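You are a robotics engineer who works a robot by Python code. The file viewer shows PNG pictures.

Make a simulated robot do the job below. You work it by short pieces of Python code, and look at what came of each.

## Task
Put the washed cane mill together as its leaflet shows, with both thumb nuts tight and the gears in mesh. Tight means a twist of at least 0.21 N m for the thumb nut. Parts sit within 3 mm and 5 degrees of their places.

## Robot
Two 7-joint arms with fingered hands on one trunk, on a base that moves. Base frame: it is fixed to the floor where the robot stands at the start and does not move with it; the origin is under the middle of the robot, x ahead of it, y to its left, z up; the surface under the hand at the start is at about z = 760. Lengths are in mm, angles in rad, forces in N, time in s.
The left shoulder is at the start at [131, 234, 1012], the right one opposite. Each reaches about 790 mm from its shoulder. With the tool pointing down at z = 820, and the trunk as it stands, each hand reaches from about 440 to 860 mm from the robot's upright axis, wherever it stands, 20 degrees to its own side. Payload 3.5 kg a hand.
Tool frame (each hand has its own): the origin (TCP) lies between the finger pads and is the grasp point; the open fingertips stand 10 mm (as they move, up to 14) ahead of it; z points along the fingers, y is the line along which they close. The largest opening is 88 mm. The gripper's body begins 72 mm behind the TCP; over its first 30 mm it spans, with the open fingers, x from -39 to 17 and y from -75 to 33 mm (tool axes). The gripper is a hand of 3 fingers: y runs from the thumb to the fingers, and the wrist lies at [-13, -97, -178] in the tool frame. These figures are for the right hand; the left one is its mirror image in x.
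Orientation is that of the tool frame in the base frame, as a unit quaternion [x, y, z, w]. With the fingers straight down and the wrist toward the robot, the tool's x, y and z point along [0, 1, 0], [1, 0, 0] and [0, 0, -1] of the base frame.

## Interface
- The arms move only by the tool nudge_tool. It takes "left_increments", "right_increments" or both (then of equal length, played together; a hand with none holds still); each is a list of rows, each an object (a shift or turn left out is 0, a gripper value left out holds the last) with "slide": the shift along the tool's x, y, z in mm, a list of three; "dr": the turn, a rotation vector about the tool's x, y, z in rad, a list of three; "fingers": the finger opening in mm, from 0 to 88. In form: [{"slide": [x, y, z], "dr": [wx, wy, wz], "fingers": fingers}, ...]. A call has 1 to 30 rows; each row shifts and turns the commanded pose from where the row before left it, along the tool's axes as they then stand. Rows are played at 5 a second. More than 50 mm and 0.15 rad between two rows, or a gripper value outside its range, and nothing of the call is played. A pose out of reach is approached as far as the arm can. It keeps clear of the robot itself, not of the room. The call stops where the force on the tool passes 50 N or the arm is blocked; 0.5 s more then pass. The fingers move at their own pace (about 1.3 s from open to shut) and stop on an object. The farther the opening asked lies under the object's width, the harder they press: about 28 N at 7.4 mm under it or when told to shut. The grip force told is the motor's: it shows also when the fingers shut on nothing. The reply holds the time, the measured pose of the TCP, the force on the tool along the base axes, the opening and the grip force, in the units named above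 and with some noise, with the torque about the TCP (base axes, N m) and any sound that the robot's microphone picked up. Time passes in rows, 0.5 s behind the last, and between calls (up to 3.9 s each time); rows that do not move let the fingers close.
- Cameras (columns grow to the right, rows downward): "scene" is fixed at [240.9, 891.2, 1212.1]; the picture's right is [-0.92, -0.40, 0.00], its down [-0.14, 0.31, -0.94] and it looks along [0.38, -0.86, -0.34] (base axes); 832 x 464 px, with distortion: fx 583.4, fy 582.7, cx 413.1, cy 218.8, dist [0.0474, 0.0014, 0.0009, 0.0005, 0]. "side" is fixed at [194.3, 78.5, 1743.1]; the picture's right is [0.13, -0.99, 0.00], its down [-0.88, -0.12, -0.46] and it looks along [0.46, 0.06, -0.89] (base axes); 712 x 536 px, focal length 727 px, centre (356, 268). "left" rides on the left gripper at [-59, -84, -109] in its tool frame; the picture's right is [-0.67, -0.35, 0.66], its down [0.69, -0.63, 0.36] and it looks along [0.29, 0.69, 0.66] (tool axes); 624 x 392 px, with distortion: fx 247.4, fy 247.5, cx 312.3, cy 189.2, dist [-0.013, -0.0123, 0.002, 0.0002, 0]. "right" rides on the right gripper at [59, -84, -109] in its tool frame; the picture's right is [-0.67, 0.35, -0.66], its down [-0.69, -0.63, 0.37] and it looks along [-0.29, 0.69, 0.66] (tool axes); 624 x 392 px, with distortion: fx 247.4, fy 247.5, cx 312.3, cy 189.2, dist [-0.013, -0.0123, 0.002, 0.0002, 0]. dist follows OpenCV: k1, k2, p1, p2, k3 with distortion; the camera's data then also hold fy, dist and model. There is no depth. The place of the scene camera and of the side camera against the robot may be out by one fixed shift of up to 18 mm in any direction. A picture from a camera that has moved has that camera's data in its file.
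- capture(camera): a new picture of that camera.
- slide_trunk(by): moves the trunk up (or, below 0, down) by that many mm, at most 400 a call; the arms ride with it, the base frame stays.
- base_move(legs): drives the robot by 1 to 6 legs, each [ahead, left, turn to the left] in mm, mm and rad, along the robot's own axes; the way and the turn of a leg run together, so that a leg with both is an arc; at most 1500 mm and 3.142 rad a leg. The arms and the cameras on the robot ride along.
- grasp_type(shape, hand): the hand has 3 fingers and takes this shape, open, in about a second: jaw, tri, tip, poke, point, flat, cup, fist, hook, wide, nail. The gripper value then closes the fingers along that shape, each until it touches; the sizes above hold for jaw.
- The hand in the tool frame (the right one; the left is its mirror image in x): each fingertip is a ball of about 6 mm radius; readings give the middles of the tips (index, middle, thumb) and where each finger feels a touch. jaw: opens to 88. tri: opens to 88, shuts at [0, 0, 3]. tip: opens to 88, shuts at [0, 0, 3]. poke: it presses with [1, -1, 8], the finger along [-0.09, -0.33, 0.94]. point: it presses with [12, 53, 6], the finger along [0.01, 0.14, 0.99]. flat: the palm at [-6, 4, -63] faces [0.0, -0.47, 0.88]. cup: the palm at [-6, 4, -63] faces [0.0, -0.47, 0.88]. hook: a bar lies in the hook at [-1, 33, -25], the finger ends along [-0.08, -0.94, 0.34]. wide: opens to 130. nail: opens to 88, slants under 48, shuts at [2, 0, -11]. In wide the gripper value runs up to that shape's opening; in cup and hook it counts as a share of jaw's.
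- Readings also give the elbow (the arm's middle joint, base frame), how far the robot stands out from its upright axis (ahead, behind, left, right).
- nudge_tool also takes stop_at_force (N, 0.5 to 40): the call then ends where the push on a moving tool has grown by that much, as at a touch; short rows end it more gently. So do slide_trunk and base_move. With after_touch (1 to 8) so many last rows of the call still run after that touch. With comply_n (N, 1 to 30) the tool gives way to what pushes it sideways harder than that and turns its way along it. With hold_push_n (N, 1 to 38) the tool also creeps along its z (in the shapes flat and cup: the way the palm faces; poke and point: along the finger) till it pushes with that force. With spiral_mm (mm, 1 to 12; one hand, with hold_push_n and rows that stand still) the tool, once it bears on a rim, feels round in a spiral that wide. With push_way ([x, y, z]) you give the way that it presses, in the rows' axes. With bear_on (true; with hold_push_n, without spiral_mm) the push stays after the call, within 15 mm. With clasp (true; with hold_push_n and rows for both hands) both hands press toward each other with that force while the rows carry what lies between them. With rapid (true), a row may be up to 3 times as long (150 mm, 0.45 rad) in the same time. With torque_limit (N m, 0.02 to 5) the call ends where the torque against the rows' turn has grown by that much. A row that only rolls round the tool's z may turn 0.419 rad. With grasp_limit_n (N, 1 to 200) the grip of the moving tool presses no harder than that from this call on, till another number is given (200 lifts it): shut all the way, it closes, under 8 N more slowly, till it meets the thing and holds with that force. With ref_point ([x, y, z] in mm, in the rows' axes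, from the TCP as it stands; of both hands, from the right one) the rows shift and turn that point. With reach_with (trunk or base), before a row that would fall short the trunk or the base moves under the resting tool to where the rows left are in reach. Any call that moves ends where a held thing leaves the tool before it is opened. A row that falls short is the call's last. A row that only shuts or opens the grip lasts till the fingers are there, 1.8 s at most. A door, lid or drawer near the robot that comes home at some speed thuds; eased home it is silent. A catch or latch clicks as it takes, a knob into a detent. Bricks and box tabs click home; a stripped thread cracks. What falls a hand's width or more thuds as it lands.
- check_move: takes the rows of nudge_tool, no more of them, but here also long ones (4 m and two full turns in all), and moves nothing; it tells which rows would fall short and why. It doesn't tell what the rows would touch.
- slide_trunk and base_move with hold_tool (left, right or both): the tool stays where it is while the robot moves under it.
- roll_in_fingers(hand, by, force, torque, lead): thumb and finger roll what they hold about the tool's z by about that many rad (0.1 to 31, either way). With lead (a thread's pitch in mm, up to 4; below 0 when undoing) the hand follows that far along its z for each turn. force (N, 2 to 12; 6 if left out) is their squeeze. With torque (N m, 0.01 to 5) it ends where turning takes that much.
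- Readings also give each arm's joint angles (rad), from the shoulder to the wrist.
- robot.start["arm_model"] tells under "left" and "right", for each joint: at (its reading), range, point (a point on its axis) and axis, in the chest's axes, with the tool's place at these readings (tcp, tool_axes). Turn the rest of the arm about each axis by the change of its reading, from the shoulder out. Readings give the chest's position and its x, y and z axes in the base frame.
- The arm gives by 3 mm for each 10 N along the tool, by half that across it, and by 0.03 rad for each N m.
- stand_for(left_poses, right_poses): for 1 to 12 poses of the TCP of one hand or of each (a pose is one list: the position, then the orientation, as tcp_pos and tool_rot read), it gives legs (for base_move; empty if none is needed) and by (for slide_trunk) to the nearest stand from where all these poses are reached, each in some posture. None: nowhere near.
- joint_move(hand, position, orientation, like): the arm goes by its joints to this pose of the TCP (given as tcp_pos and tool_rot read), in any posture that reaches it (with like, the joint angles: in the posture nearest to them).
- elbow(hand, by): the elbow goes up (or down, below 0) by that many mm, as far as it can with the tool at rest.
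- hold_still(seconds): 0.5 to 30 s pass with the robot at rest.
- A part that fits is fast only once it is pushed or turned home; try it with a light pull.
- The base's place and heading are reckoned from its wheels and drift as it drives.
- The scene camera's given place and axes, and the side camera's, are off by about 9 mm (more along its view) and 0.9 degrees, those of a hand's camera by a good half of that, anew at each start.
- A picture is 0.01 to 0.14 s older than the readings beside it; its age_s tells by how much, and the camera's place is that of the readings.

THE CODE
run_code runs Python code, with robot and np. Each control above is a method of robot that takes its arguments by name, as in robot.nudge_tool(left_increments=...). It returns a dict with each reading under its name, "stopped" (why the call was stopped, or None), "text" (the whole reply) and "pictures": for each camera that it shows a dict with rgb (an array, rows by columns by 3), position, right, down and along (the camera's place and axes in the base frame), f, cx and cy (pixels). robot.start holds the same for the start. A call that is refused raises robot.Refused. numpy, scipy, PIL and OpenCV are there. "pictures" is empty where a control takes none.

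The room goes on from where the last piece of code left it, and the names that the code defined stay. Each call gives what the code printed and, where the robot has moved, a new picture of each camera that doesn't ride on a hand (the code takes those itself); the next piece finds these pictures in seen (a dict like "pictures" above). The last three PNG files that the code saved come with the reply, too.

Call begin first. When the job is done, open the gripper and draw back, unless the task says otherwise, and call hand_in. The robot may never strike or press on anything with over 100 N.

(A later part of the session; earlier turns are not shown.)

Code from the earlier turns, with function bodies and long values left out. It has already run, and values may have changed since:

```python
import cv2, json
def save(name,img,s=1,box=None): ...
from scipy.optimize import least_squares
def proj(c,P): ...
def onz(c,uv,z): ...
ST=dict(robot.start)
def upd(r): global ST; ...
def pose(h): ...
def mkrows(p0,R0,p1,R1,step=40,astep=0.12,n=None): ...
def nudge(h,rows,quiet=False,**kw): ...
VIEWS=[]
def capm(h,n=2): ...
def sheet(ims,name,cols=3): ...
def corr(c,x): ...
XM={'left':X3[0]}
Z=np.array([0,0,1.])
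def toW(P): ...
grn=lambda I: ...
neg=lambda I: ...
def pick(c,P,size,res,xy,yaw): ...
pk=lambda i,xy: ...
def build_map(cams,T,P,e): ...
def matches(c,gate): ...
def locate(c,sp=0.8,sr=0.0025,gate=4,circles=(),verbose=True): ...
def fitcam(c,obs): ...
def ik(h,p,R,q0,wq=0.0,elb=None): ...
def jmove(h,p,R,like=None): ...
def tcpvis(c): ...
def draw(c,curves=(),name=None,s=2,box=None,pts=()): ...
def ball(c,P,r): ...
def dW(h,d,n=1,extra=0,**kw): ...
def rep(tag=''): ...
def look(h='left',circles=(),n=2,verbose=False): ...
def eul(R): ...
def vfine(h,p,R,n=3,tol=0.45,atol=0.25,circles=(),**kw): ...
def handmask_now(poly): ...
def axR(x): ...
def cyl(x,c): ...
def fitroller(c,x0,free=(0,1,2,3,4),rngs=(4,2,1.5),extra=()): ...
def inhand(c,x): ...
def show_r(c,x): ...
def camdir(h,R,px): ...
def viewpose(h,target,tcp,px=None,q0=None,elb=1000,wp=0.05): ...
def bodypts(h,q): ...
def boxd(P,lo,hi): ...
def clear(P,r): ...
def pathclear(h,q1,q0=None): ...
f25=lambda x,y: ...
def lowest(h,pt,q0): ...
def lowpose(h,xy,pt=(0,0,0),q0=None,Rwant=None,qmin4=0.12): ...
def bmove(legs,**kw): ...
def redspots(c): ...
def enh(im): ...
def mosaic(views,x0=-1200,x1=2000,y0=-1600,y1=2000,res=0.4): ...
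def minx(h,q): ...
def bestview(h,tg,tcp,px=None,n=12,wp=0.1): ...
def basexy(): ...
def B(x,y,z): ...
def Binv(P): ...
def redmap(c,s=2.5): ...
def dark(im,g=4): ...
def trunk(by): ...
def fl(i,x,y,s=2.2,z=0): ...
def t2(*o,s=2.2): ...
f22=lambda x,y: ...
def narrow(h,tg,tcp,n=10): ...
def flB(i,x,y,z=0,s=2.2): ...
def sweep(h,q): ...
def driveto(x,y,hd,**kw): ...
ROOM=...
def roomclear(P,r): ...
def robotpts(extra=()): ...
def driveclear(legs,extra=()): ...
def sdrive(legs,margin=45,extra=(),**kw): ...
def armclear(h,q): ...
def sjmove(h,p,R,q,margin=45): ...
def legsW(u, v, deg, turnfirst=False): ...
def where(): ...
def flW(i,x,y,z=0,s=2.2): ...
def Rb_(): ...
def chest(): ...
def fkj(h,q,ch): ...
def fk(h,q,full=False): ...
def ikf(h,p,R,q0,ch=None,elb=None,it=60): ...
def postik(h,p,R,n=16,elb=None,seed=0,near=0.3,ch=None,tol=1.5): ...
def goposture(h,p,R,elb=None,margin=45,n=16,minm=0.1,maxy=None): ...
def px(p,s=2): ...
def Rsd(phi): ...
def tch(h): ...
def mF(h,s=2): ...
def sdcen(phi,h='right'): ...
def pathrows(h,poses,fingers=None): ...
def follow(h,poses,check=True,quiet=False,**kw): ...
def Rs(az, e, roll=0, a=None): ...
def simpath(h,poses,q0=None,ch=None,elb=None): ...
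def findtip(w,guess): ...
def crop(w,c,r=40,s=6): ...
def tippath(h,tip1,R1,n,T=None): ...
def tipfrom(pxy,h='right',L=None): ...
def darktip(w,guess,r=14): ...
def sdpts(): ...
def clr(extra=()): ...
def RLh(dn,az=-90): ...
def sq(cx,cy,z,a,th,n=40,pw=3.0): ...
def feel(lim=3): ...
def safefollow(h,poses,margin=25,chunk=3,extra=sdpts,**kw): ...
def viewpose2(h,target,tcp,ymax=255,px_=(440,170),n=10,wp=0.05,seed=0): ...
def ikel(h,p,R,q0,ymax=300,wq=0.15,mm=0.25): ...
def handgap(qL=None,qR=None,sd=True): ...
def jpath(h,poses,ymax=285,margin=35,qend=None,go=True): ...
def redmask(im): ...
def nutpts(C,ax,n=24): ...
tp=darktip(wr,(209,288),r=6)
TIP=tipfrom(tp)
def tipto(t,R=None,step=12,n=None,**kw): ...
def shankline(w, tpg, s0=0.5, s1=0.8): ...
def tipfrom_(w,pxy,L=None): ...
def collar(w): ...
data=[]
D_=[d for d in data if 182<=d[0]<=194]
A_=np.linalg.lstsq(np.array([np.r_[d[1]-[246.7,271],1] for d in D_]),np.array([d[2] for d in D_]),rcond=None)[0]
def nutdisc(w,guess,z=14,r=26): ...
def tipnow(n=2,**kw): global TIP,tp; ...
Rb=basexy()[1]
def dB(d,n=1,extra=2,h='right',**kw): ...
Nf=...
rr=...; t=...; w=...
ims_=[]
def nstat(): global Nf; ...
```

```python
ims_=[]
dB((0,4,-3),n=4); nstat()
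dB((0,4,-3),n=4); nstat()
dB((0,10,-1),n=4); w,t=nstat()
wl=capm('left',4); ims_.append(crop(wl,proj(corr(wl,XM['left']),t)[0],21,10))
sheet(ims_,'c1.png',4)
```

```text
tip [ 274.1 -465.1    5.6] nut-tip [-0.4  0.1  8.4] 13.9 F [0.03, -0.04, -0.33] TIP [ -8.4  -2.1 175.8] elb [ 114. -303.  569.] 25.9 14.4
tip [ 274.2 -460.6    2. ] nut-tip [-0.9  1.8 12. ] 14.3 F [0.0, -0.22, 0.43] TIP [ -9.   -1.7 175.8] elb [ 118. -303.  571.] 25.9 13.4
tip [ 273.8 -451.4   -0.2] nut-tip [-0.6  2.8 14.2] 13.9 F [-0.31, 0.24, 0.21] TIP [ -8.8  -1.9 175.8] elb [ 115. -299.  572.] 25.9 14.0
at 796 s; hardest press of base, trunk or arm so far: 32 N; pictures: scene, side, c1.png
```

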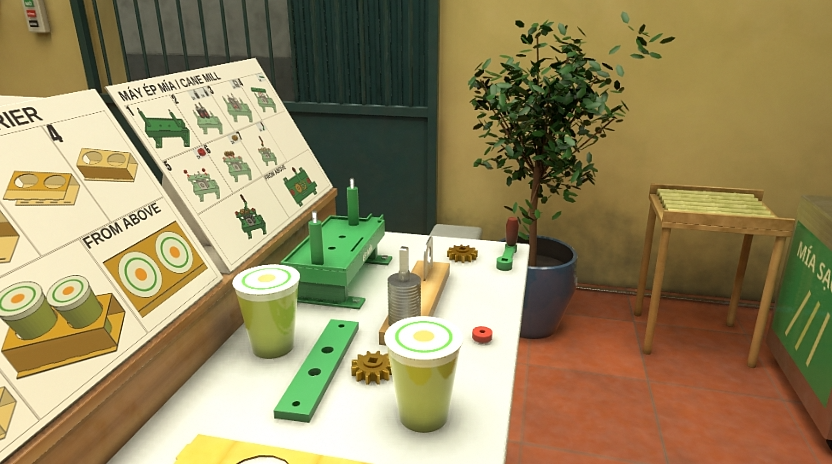

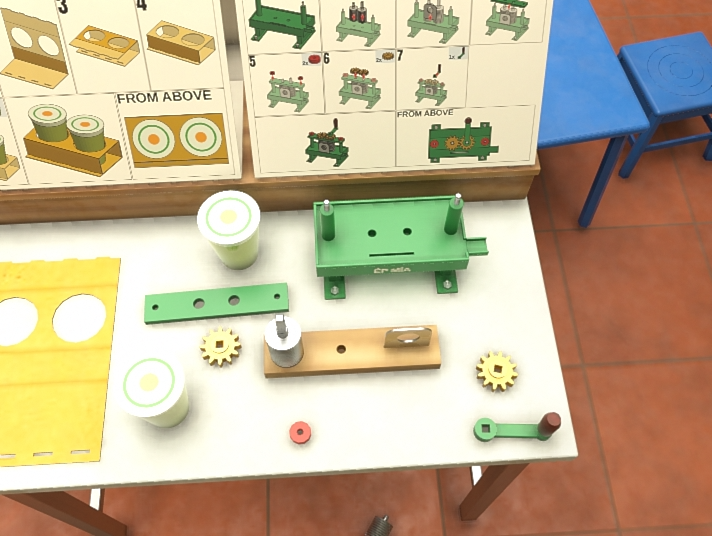

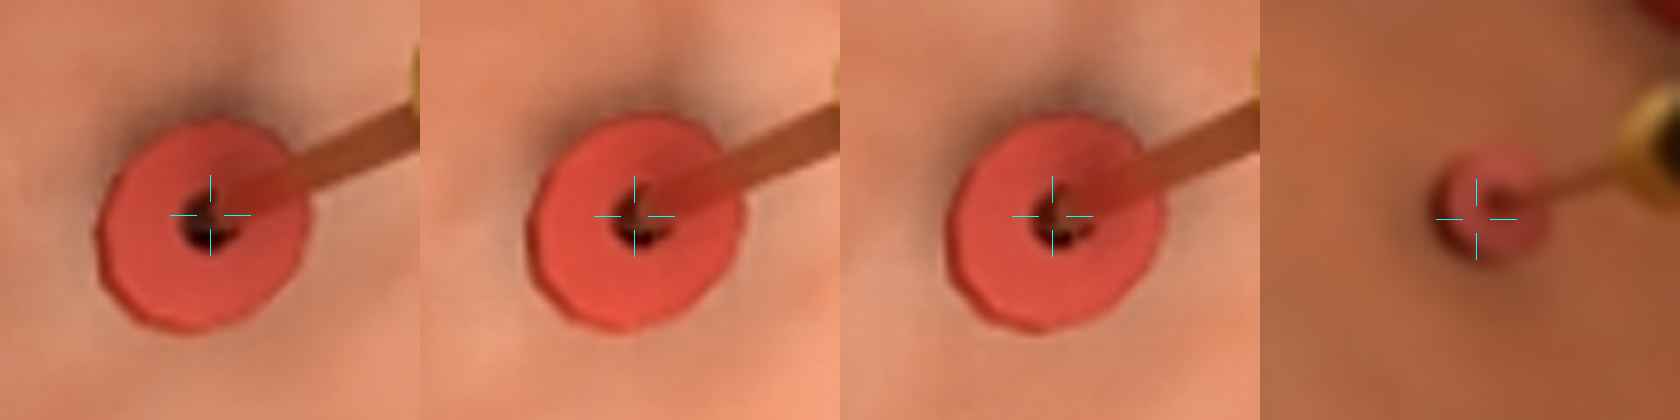

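```python
ROOM['stretcher']=((1175,380,170),(1208,740,260))
def chk(h,poses):
    p0,R0=pose(h); rows=[]
    for p,R in poses: rows+=mkrows(p0,R0,np.array(p,float),R,150,0.45); p0,R0=np.array(p,float),R
    t=robot.check_move(**{h+'_increments':rows[:30]})['text']; return 'ok' if 'every row' in t else t.split('\n')[0][11:200]
for az,tb in((-90,(250,-480)),(-70,(290,-480)),(-60,(320,-480)),(-45,(370,-450))):
    res=[]
    for e_ in(38,36,35,34,33):
        R=Rs(az,e_,0); ps=tippath('right',B(*tb,2),R,4); res.append((e_,chk('right',ps)[:60]))
        if res[-1][1]!='ok': break
    print(az,tb,res[-2:])
```

```text
-90 (250, -480) [(34, 'ok'), (33, 'ok')]
-70 (290, -480) [(34, 'ok'), (33, 'ok')]
-60 (320, -480) [(34, 'ok'), (33, 'ok')]
-45 (370, -450) [(34, 'ok'), (33, 'ok')]
at 796 s; hardest press of base, trunk or arm so far: 32 N; pictures: scene, side
```

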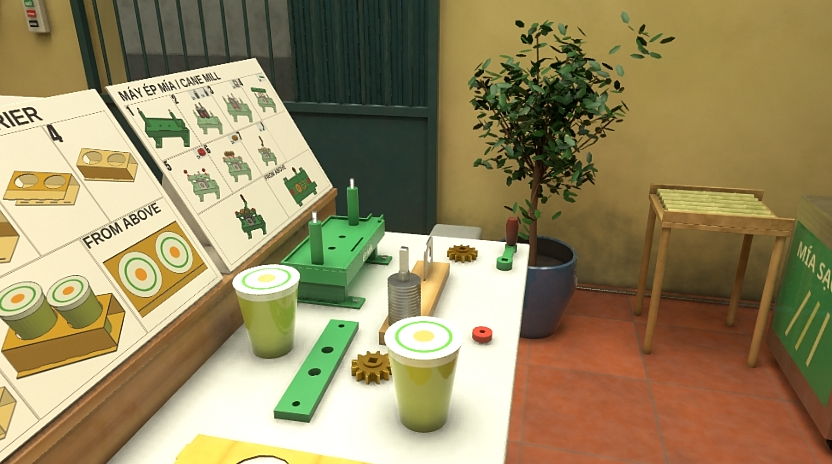

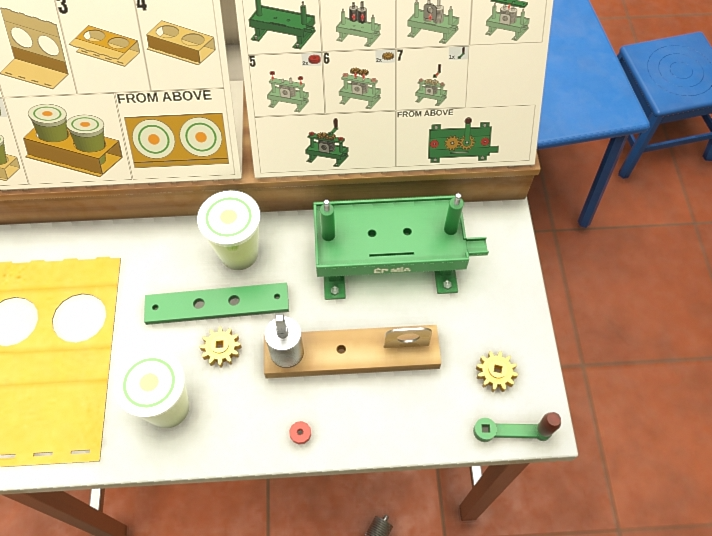

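```python
ims_=[]
def look2():
    w,t=tipnow(); print('   tip',Binv(t).round(1),'e',round(np.degrees(np.arcsin(-(pose('right')[1]@TIP)[2]/np.linalg.norm(TIP))),1),'TIP',TIP.round(1),'F',ST['right_mean force'],'fing',[f[1] for f in ST['right_fingertips']],ST['right_finger_force']); ims_.append(crop(w,tp,30,7)); return w,t
for az,e_,tb in((-86,53,(277,-457)),(-81,46,(281,-464)),(-76,40,(285,-472)),(-70,35,(290,-480))):
    r=tipto(B(*tb,2.0),Rs(az,e_,0),n=6)
    if r is None or r['stopped']: break
    nudge('right',[{},{},{}],quiet=True); w,t=look2()
sheet(ims_,'c1.png',4); wl=capm('left',4); save('c2.png',crop(wl,proj(corr(wl,XM['left']),t)[0],60,7))
```

```text
tip [ 279.1 -456.5    2.6] elbow [ 110. -295.  571.] (79, 'bench') F [0.9, 0.3, 0.1] w/gf 25.9 13.9 
   tip [ 276.8 -454.4    1. ] e 54.2 TIP [ -6.6   1.  175.9] F [0.15, 0.35, 0.28] fing [17.6, 18.9, -18.0] 14.4
tip [ 279.9 -462.8    1.9] elbow [ 118. -292.  569.] (82, 'bench') F [0.5, 0.7, -0.3] w/gf 26.5 14.6 
   tip [ 279.7 -465.8    5.1] e 44.4 TIP [ -6.7  -4.  175.9] F [0.46, 0.39, -0.16] fing [17.6, 18.9, -18.0] 13.9
tip [ 286.3 -475.1    3.5] elbow [ 126. -281.  567.] (92, 'bench') F [0.0, 0.2, 1.4] w/gf 26.5 14.1 
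   tip [ 287.5 -476.1    5. ] e 39.1 TIP [ -7.6  -5.9 175.8] F [0.75, 0.32, 1.27] fing [17.6, 18.4, -18.0] 14.3
tip [ 289.4 -480.3    2.2] elbow [ 140. -269.  563.] (102, 'bench') F [0.4, -0.7, 0.5] w/gf 26.6 10.0 
   tip [ 292.6 -481.6    5.3] e 33.9 TIP [ -9.7 -10.  175.5] F [0.43, 0.0, 0.76] fing [17.9, 18.4, -19.5] 10.9
at 805 s; hardest press of base, trunk or arm so far: 32 N; pictures: scene, side, c1.png, c2.png
```

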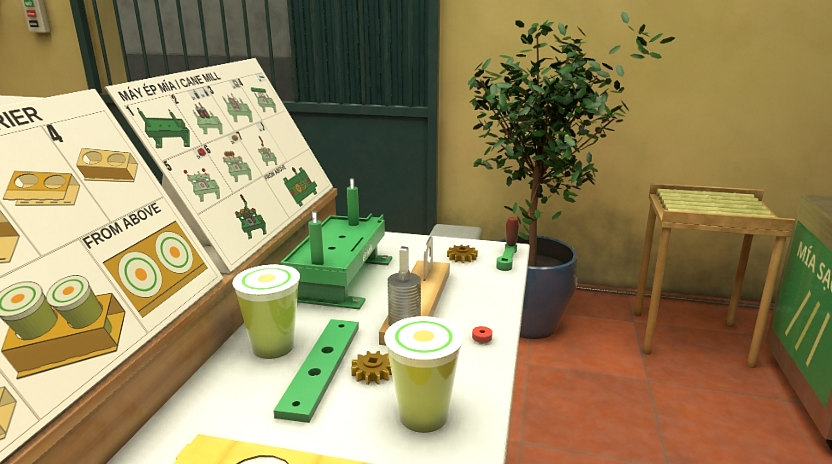

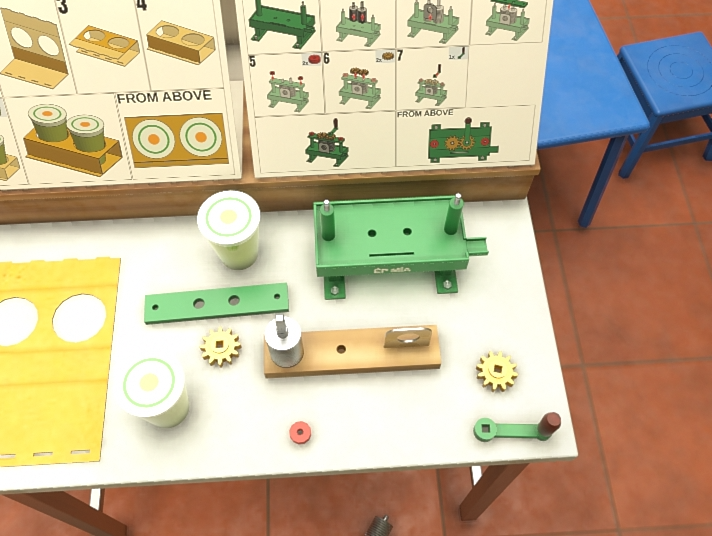

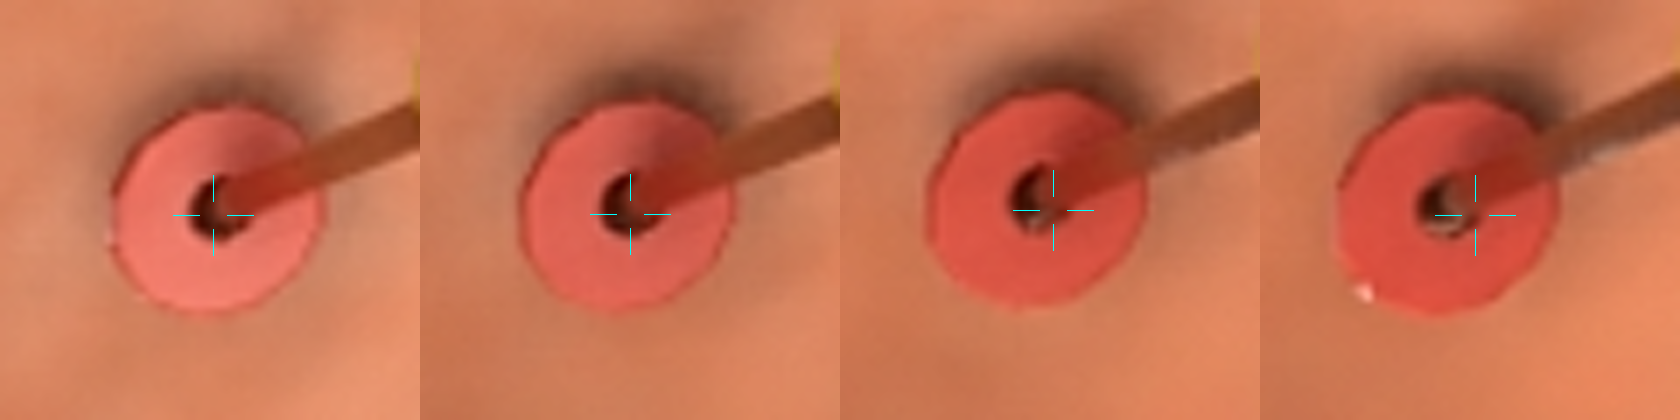

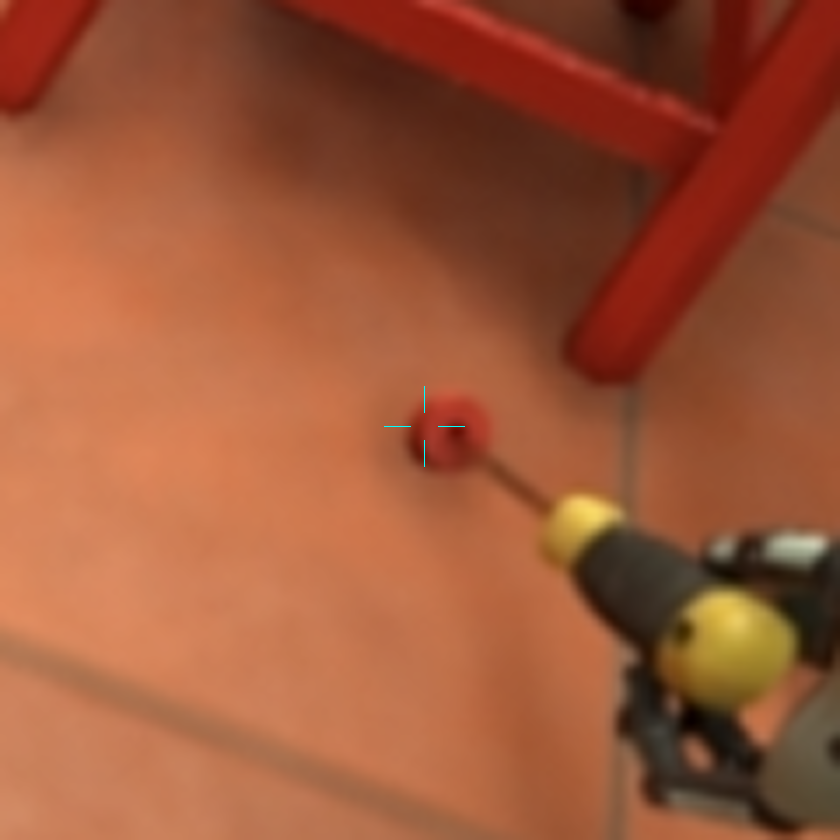

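```python
def nutcontour(w,g,r=24,up=6):
    x,y=int(g[0]),int(g[1]); im=cv2.resize(w['rgb'][y-r:y+r,x-r:x+r],None,fx=up,fy=up,interpolation=cv2.INTER_CUBIC).astype(float)
    s=im[...,0]/(im[...,1]+4); bg=np.median(np.r_[s[0],s[-1],s[:,0],s[:,-1]]); thr=(bg+np.percentile(s,95))/2-0.1
    m=cv2.morphologyEx((s>thr).astype(np.uint8),cv2.MORPH_OPEN,np.ones((2*up+1,2*up+1)))
    cs,_=cv2.findContours(m,cv2.RETR_EXTERNAL,cv2.CHAIN_APPROX_NONE); k=max(cs,key=lambda q:cv2.contourArea(q)*(np.linalg.norm(q[:,0].mean(0)-r*up)<r*up*0.6))[:,0].astype(float)
    return (k[::4]+.5)/up-.5+[x-r,y-r]
def nutrings(C,n,N=36):
    n=n/np.linalg.norm(n); e1=np.cross(n,[0.3,0.5,0.2]); e1/=np.linalg.norm(e1); e2=np.cross(n,e1); t=np.linspace(0,2*np.pi,N,endpoint=False)
    ring=lambda r,s: C+n*s+r*(np.outer(np.cos(t),e1)+np.outer(np.sin(t),e2))
    return ring(14,0),ring(14,-9),ring(4,0),ring(8.5,-13)     # C: middle of the top face, n: its normal
def fitnut(obs,C0,n0,holes=()):
    def f(x):
        C=x[:3]; n=n0+x[3:6]; R_=nutrings(C,n); res=[]
        for c,k in obs:
            h=cv2.convexHull(proj(c,np.r_[R_[0],R_[1]]).astype(np.float32)); res+=[cv2.pointPolygonTest(h,(float(a),float(b)),True) for a,b in k]
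        for c,u in holes: res+=list(4*(proj(c,C)[0]-u))
        return np.r_[res,10*x[3:6]@n0]
    r=least_squares(f,np.r_[C0,0,0,0],loss='cauchy',f_scale=0.4,diff_step=None,x_scale=[1,1,1,.05,.05,.05],jac=lambda x:np.array([(f(x+d)-f(x-d))/(2*abs(d).sum()) for d in np.diag([.2,.2,.2,.02,.02,.02])]).T)
    n=n0+r.x[3:6]; return r.x[:3],n/np.linalg.norm(n)
cr=corr(w,XM['right']); cl_=corr(wl,XM['left']); gl=proj(cl_,t)[0]
kr=nutcontour(w,tp+[-4,-1]); kl=nutcontour(wl,gl+[3.5,1],r=12)
aW=pose('right')[1]@TIP/np.linalg.norm(TIP); n0=-aW+0.4*Z; n0/=np.linalg.norm(n0)
C,n=fitnut([(cr,kr),(cl_,kl)],t+[0,0,10],n0,holes=[(cr,tp+[(1447-1475)/7,(208-215)/7])])
print('nut top centre',Binv(C),'normal',Rb.T@n,'tilt',np.degrees(np.arccos(n[2])),'rel',np.degrees(np.arccos(-n@aW)),'lowest',min(r_[:,2].min() for r_ in nutrings(C,n)))
p,R=pose('right'); print('dist of top centre from grip',np.linalg.norm(C-p),'tool',R.T@(C-p),'TIP',TIP)
axl=[p+R@(TIP*s) for s in np.linspace(0.3,1,15)]
i1_=draw(cr,list(nutrings(C,n))[:3]+[axl],s=10,box=(175,255,255,315)); i2_=draw(cl_,list(nutrings(C,n))[:3]+[axl],s=14,box=(int(gl[0])-12,int(gl[1])-12,int(gl[0])+40,int(gl[1])+30))
sheet([i1_,i2_],'c1.png',2)
```

```text
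nut top centre [ 280.84 -470.92   25.15] normal [-0.06  0.43  0.9 ] tilt 26.0289072315891 rel 31.162875117407864 lowest 9.740135256279904
dist of top centre from grip 153.65767893295234 tool [ -1.2  -17.29 152.68] TIP [ -9.67  -9.97 175.5 ]
at 805 s; hardest press of base, trunk or arm so far: 32 N; pictures: c1.png
```

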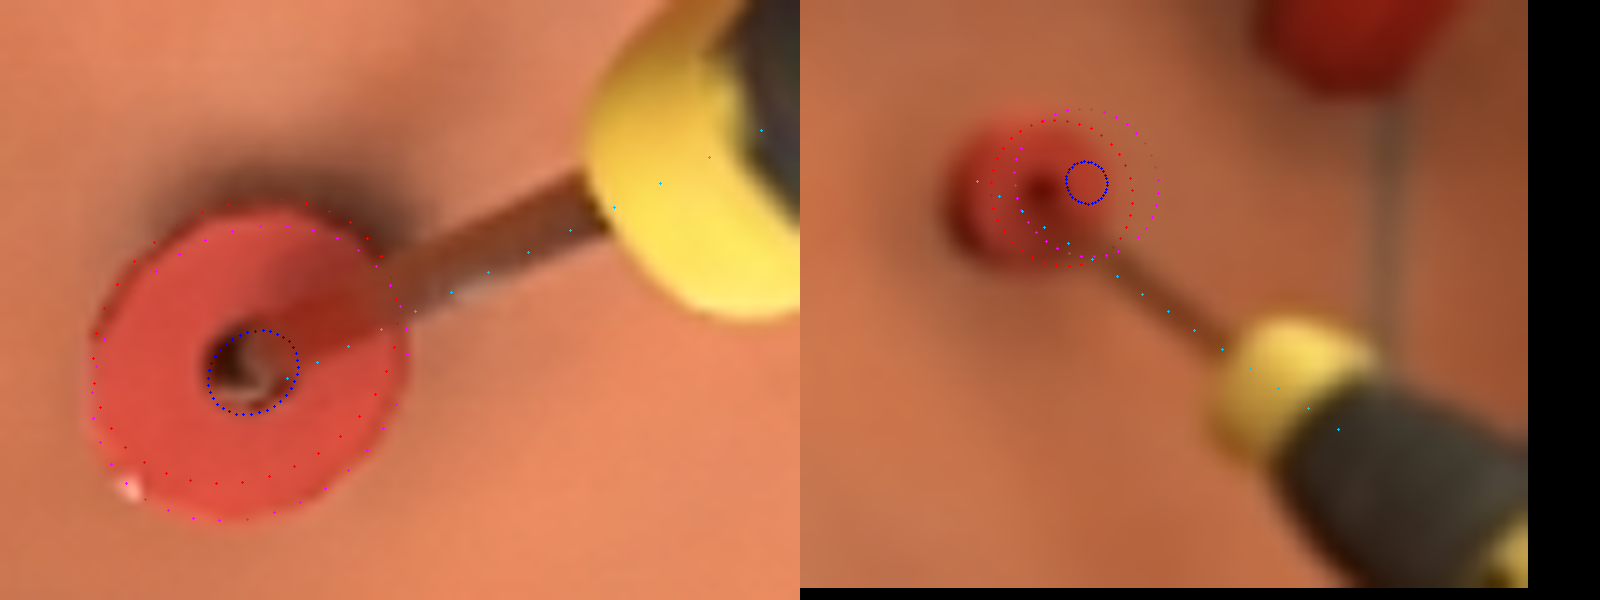

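```python
def collar(w):
    im=cv2.resize(w['rgb'][235:305,215:285],None,fx=4,fy=4,interpolation=cv2.INTER_CUBIC).astype(float)
    s=(im[...,1]-im[...,2])/(im[...,0]+6); m=((s>0.31)&(im[...,1]>0.52*im[...,0])&(im[...,0]>40)).astype(np.uint8); m=cv2.morphologyEx(m,cv2.MORPH_OPEN,np.ones((7,7)))
    cs,_=cv2.findContours(m,cv2.RETR_EXTERNAL,cv2.CHAIN_APPROX_NONE); k=max(cs,key=cv2.contourArea); H=cv2.convexHull(k)[:,0].astype(float)
    # extreme points of the outline toward the tip side and across
    a=np.array([-0.92,0.39]); b=np.array([0.39,0.92]); u=(H@a).max(); v=((H@b).max()+(H@b).min())/2
    return (a*u+b*v+.5)/4-.5+[215,235]
D_=[(i,collar(VIEWS[i]),darktip(VIEWS[i],(208,287),r=7)) for i in range(182,195) if VIEWS[i]['cam']=='right']
A_=np.linalg.lstsq(np.array([np.r_[d[1]-[238,273],1] for d in D_]),np.array([d[2] for d in D_]),rcond=None)[0]; print(A_)
for d in D_: print(d[0],d[1].round(2),d[2].round(2),(np.r_[d[1]-[238,273],1]@A_-d[2]).round(2))
print(collar(w),np.r_[collar(w)-[238,273],1]@A_,tp)
```

```text
[[  2.23  -0.96]
 [  0.07   1.37]
 [209.1  286.16]]
182 [236.03 271.03] [204.81 286.07] [-0.26 -0.71]
184 [237.63 273.59] [209.01 287.52] [-0.69 -0.2 ]
185 [237.93 271.96] [209.17 285.  ] [-0.3  -0.19]
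186 [237.97 273.38] [208.95 287.13] [ 0.12 -0.41]
187 [238.15 273.22] [209.65 286.22] [-0.2  0.1]
188 [238.23 273.42] [209.57 286.23] [0.08 0.28]
189 [237.43 273.03] [208.51 286.03] [-0.67  0.72]
190 [236.51 275.46] [205.5  290.85] [0.45 0.1 ]
191 [238.7  273.67] [210.4  286.75] [ 0.31 -0.35]
192 [238.71 273.67] [210.91 286.69] [-0.17 -0.28]
193 [237.88 272.1 ] [208.17 284.91] [0.6  0.14]
194 [237.3 271.5] [206.72 284.  ] [0.72 0.78]
[233.51 275.63] [199.26 294.06] [203.23 292.3 ]
at 805 s; hardest press of base, trunk or arm so far: 32 N; pictures: none, as the robot has not moved
```

```python
ids=[v['id'] for v in VIEWS[-30:] if v['cam']=='right']
sel=[184,ids[-5],ids[-3],ids[-1]]
def grid(im,step=40):
    im=im.copy(); im[::step,::4]=(0,255,255); im[::4,::step]=(0,255,255); return im
sheet([grid(cv2.resize(enh(VIEWS[i]['rgb'][185:315,175:365]),None,fx=5,fy=5,interpolation=cv2.INTER_CUBIC),50) for i in sel],'c1.png',2); tch('right')
```

```text
tips [[6.4, 17.9, 3.1], [-9.7, 18.4, 3.3], [0.1, -19.5, 1.9]] touch [[3.8, 15.1, 3.3], [-9.4, 14.8, 2.4], [-0.9, -15.5, 1.5]] meanF [0.43, 0.0, 0.76] w 26.7 gf 10.9
at 805 s; hardest press of base, trunk or arm so far: 32 N; pictures: c1.png
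```

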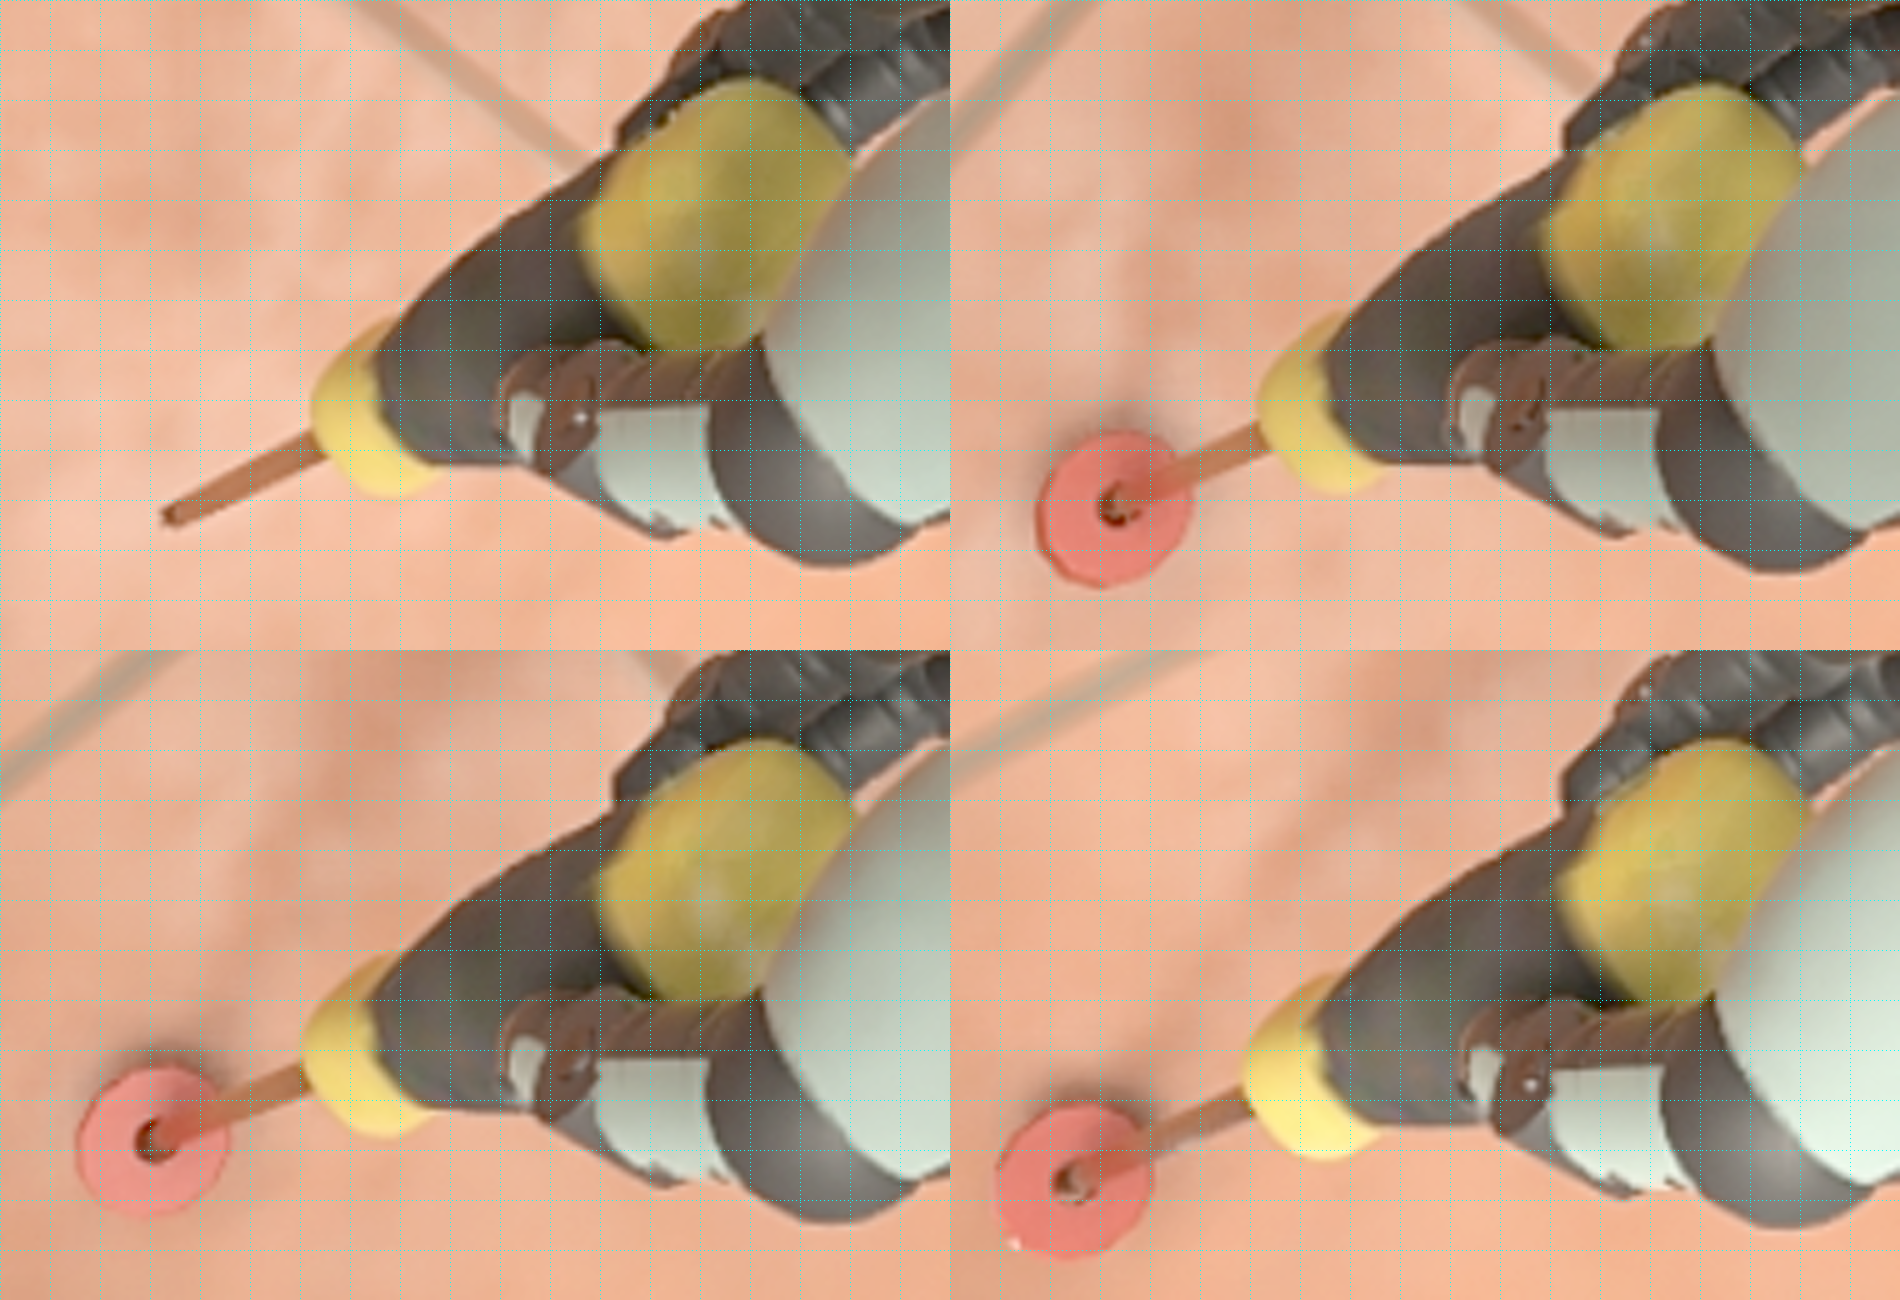

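```python
def tipnow(n=2,**kw):
    global TIP,tp
    w=capm('right',n); k=collar(w); tp=np.array([208.9,286.3])+np.array([[2.1,0.07],[-0.45,1.45]])@(k-[238,273]); TIP=tipfrom_(w,tp); p,R=pose('right'); w['tp']=tp; return w,p+R@TIP
ims_=[]; look2()
for az,e_,tb,zz in((-76,44,(283,-462),4),(-83,56,(272,-435),3),(-88,68,(258,-405),3)):
    r=tipto(B(*tb,zz),Rs(az,e_,0),n=8)
    if r is None or r['stopped']: break
    nudge('right',[{},{},{}],quiet=True); w,t=look2()
sheet(ims_,'c1.png',4)
```

```text
tip [ 290.1 -483.6    7. ] e 33.2 TIP [ -6.6 -11.9 175.5] F [0.43, 0.0, 0.76] fing [17.9, 18.4, -19.5] 10.9
tip [ 283.2 -461.8    2.7] elbow [ 115. -300.  573.] (75, 'bench') F [-0.5, 0.8, 0.0] w/gf 26.7 11.3 
   tip [ 284.9 -463.5    5. ] e 42.6 TIP [ -7.8 -15.4 175.2] F [-0.5, 0.06, -0.05] fing [17.9, 18.4, -19.6] 11.2
tip [ 272.9 -433.4    2.2] elbow [ 106. -333.  582.] (47, 'bench') F [-0.4, -0.2, -0.6] w/gf 26.6 11.6 
   tip [ 277.3 -431.2    1.1] e 57.0 TIP [-12.4 -12.9 175.1] F [-0.3, -0.34, -0.04] fing [18.1, 18.6, -19.6] 10.0
tip [ 255.9 -406.9    3.8] elbow [  96. -354.  589.] (30, 'bench') F [0.8, -0.3, -0.1] w/gf 26.6 11.0 
   tip [ 261.6 -397.6    0.5] e 70.9 TIP [-17.9  -3.  175.1] F [-0.17, 0.19, 0.1] fing [17.6, 19.3, -20.0] 11.0
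at 813 s; hardest press of base, trunk or arm so far: 32 N; pictures: scene, side, c1.png
```

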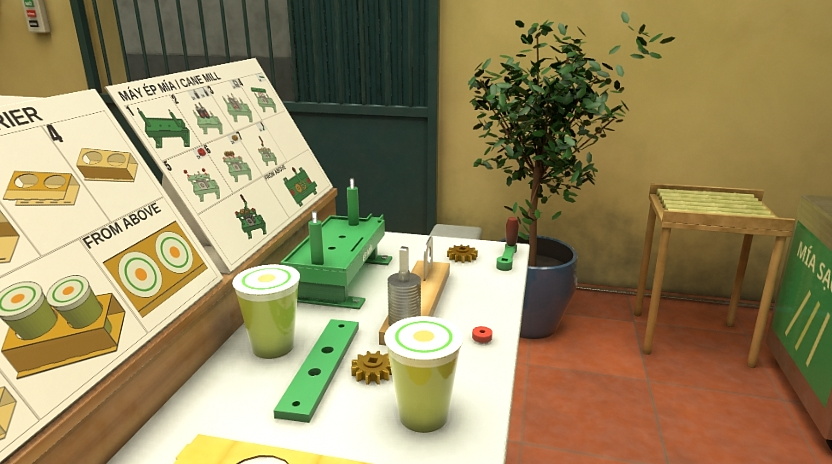

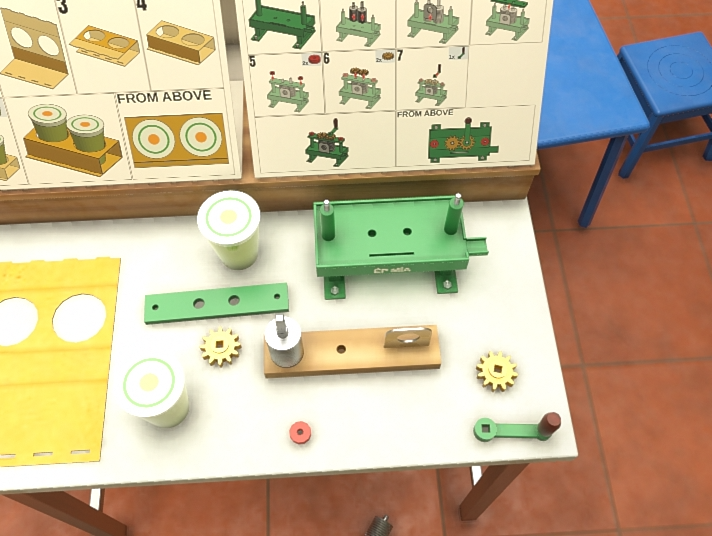

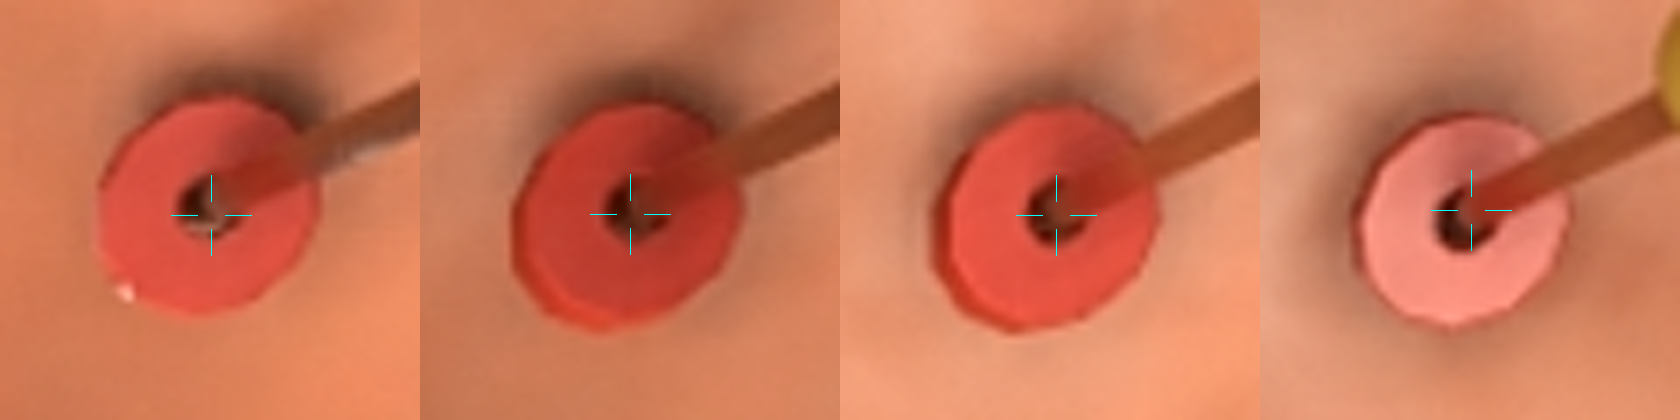

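```python
upd(robot.elbow(hand='right',by=-20)); print(Binv(ST['right_elbow']),ST['right_joint angles'])
r=tipto(B(250,-365,3),Rs(-90,78,0),n=8); ims_=[]; nudge('right',[{},{}],quiet=True); w0,t=look2()
upd(robot.elbow(hand='right',by=-15)); print(Binv(ST['right_elbow']),ST['right_joint angles'])
aW=pose('right')[1]@TIP/np.linalg.norm(TIP); dB(Rb.T@(-aW*8),n=2); w1_,t=look2(); dB(Rb.T@(-aW*8),n=2); w1_,t=look2(); dB((18,0,8),n=2); w2_,t=look2()
print(darktip(w2_,tp,r=5),tp); Nf,rr=nutdisc(w2_,B(250,-365,12),z=11.5); print(Binv(Nf),rr)
sheet(ims_,'c1.png',4)
```

```text
[  96.89 -299.91  577.3 ] [0.211, 0.197, 0.264, 1.117, 1.0, -1.244, -1.768]
tip [ 251.2 -365.2    2.6] elbow [  96. -311.  578.] (61, 'benchlegFR') F [0.5, -0.8, 0.5] w/gf 26.3 10.0 
   tip [ 250.  -363.4    2.2] e 78.5 TIP [-16.7  -1.  175.3] F [-0.13, 0.2, 0.21] fing [17.6, 18.5, -19.6] 10.6
[ 108.89 -273.58  566.9 ] [0.278, 0.079, 0.546, 1.101, 1.009, -1.487, -1.845]
   tip [ 249.  -361.7   10.5] e 78.6 TIP [-15.8  -1.5 175.4] F [-0.29, 0.17, -0.17] fing [17.6, 18.4, -19.6] 11.5
   tip [ 246.4 -360.    18.3] e 78.4 TIP [-13.7  -2.  175.5] F [0.52, 0.18, 0.07] fing [17.6, 18.4, -19.6] 11.1
   tip [ 263.6 -360.6   25.9] e 78.1 TIP [-12.5  -2.7 175.6] F [0.01, -0.35, 0.0] fing [17.6, 18.4, -20.3] 11.3
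[206.1  288.59] [209.02 288.51]
[ 247.64 -366.17   11.5 ] 14.0
at 821 s; hardest press of base, trunk or arm so far: 32 N; pictures: scene, side, c1.png
```

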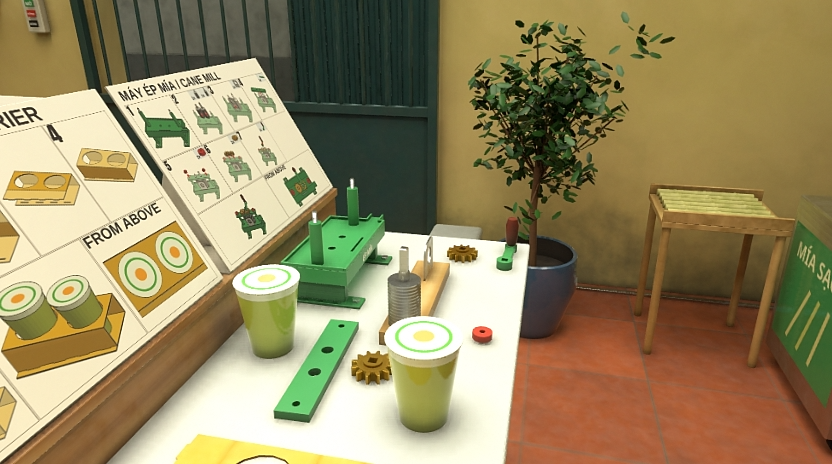

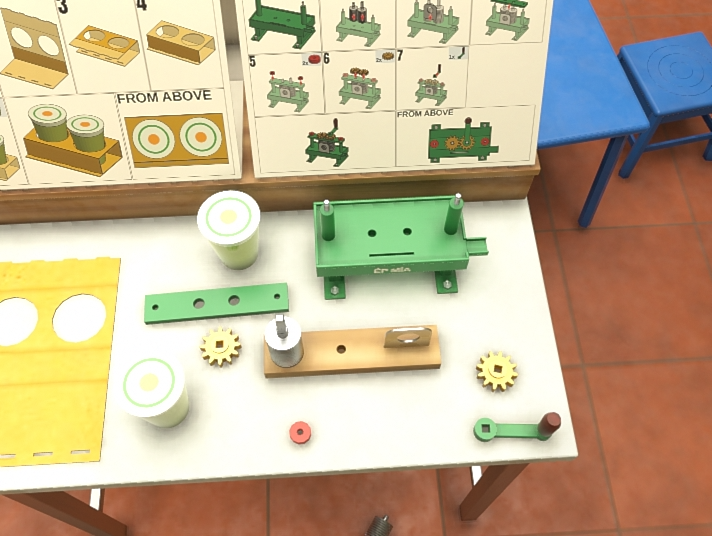

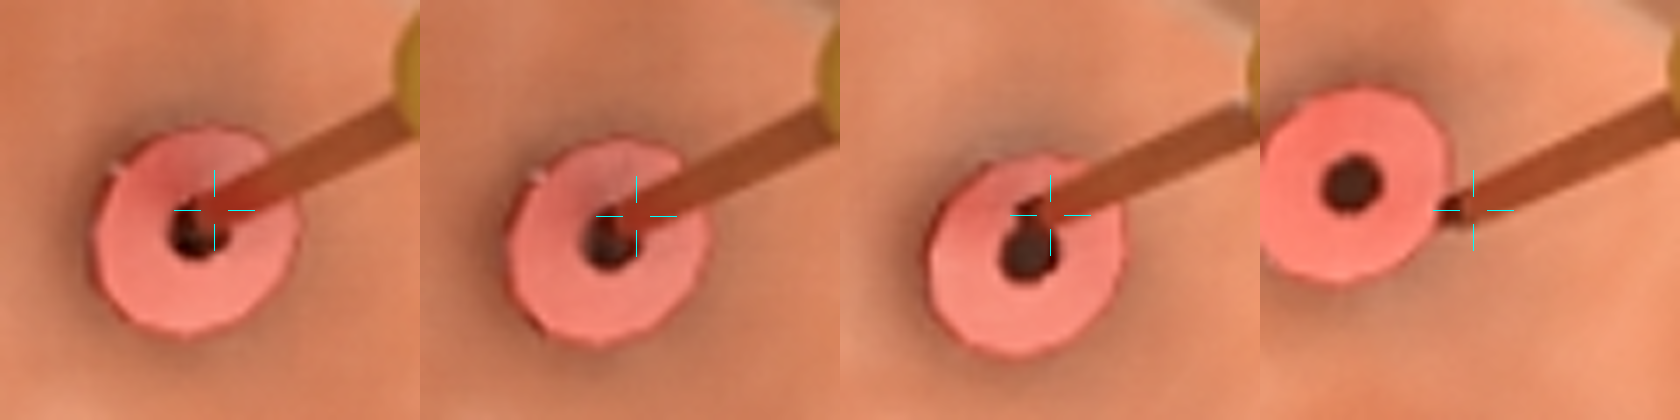

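```python
TOFF=darktip(w2_,tp,r=5)-tp
def tipnow(n=2,**kw):
    global TIP,tp
    w=capm('right',n); k=collar(w); tp=np.array([208.9,286.3])+TOFF+np.array([[1.9,0.07],[-0.3,1.5]])@(k-[238,273]); TIP=tipfrom_(w,tp); p,R=pose('right'); w['tp']=tp; return w,p+R@TIP
ims_=[]; w,t=tipnow(); print(tp,darktip(w,tp,r=4))
tipto(Nf+[0,0,6],step=6); nudge('right',[{},{}],quiet=True)
for k in range(2):
    w,t=tipnow(); Nf,rr=nutdisc(w,Nf,z=11.5); er=Rb.T@(Nf+[0,0,3]-t); print(er.round(1),rr); dB(er,n=2)
look2()
for k in range(4):
    dB((0,-0.6,-3.5),n=2,extra=3); w,t=look2()
    if ST['right_mean force'][2]>0.7: break
sheet(ims_[:1]+ims_[-3:],'c1.png',4)
```

```text
[205.89 288.82] [206.1  288.58]
tip [ 246.8 -364.9   18.1] elbow [  88. -307.  578.] (62, 'benchlegFR') F [1.3, -0.7, -0.1] w/gf 26.8 11.1 
[ 1.8 -0.3 -4.2] 14.1
[-1.1  0.3  0.5] 14.0
   tip [ 248.7 -366.1   14.5] e 77.4 TIP [-10.7  -4.5 175.7] F [-0.03, -0.31, -0.34] fing [17.6, 17.5, -20.3] 11.2
   tip [ 249.2 -366.3   10.3] e 77.1 TIP [-10.9  -5.4 175.6] F [0.13, 0.19, 0.24] fing [17.6, 17.5, -20.3] 10.6
   tip [ 247.5 -366.7    7.3] e 77.6 TIP [ -9.9  -3.7 175.7] F [-0.04, 0.01, 0.32] fing [17.6, 18.9, -20.3] 10.7
   tip [ 248.7 -367.8    2.7] e 77.6 TIP [-10.3  -4.2 175.7] F [0.14, 0.08, -0.13] fing [17.6, 18.9, -20.3] 11.2
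   tip [ 249.7 -368.3    0.5] e 78.0 TIP [-11.3  -3.1 175.7] F [0.4, 0.19, 0.08] fing [17.6, 18.9, -20.3] 11.2
at 829 s; hardest press of base, trunk or arm so far: 32 N; pictures: scene, side, c1.png
```

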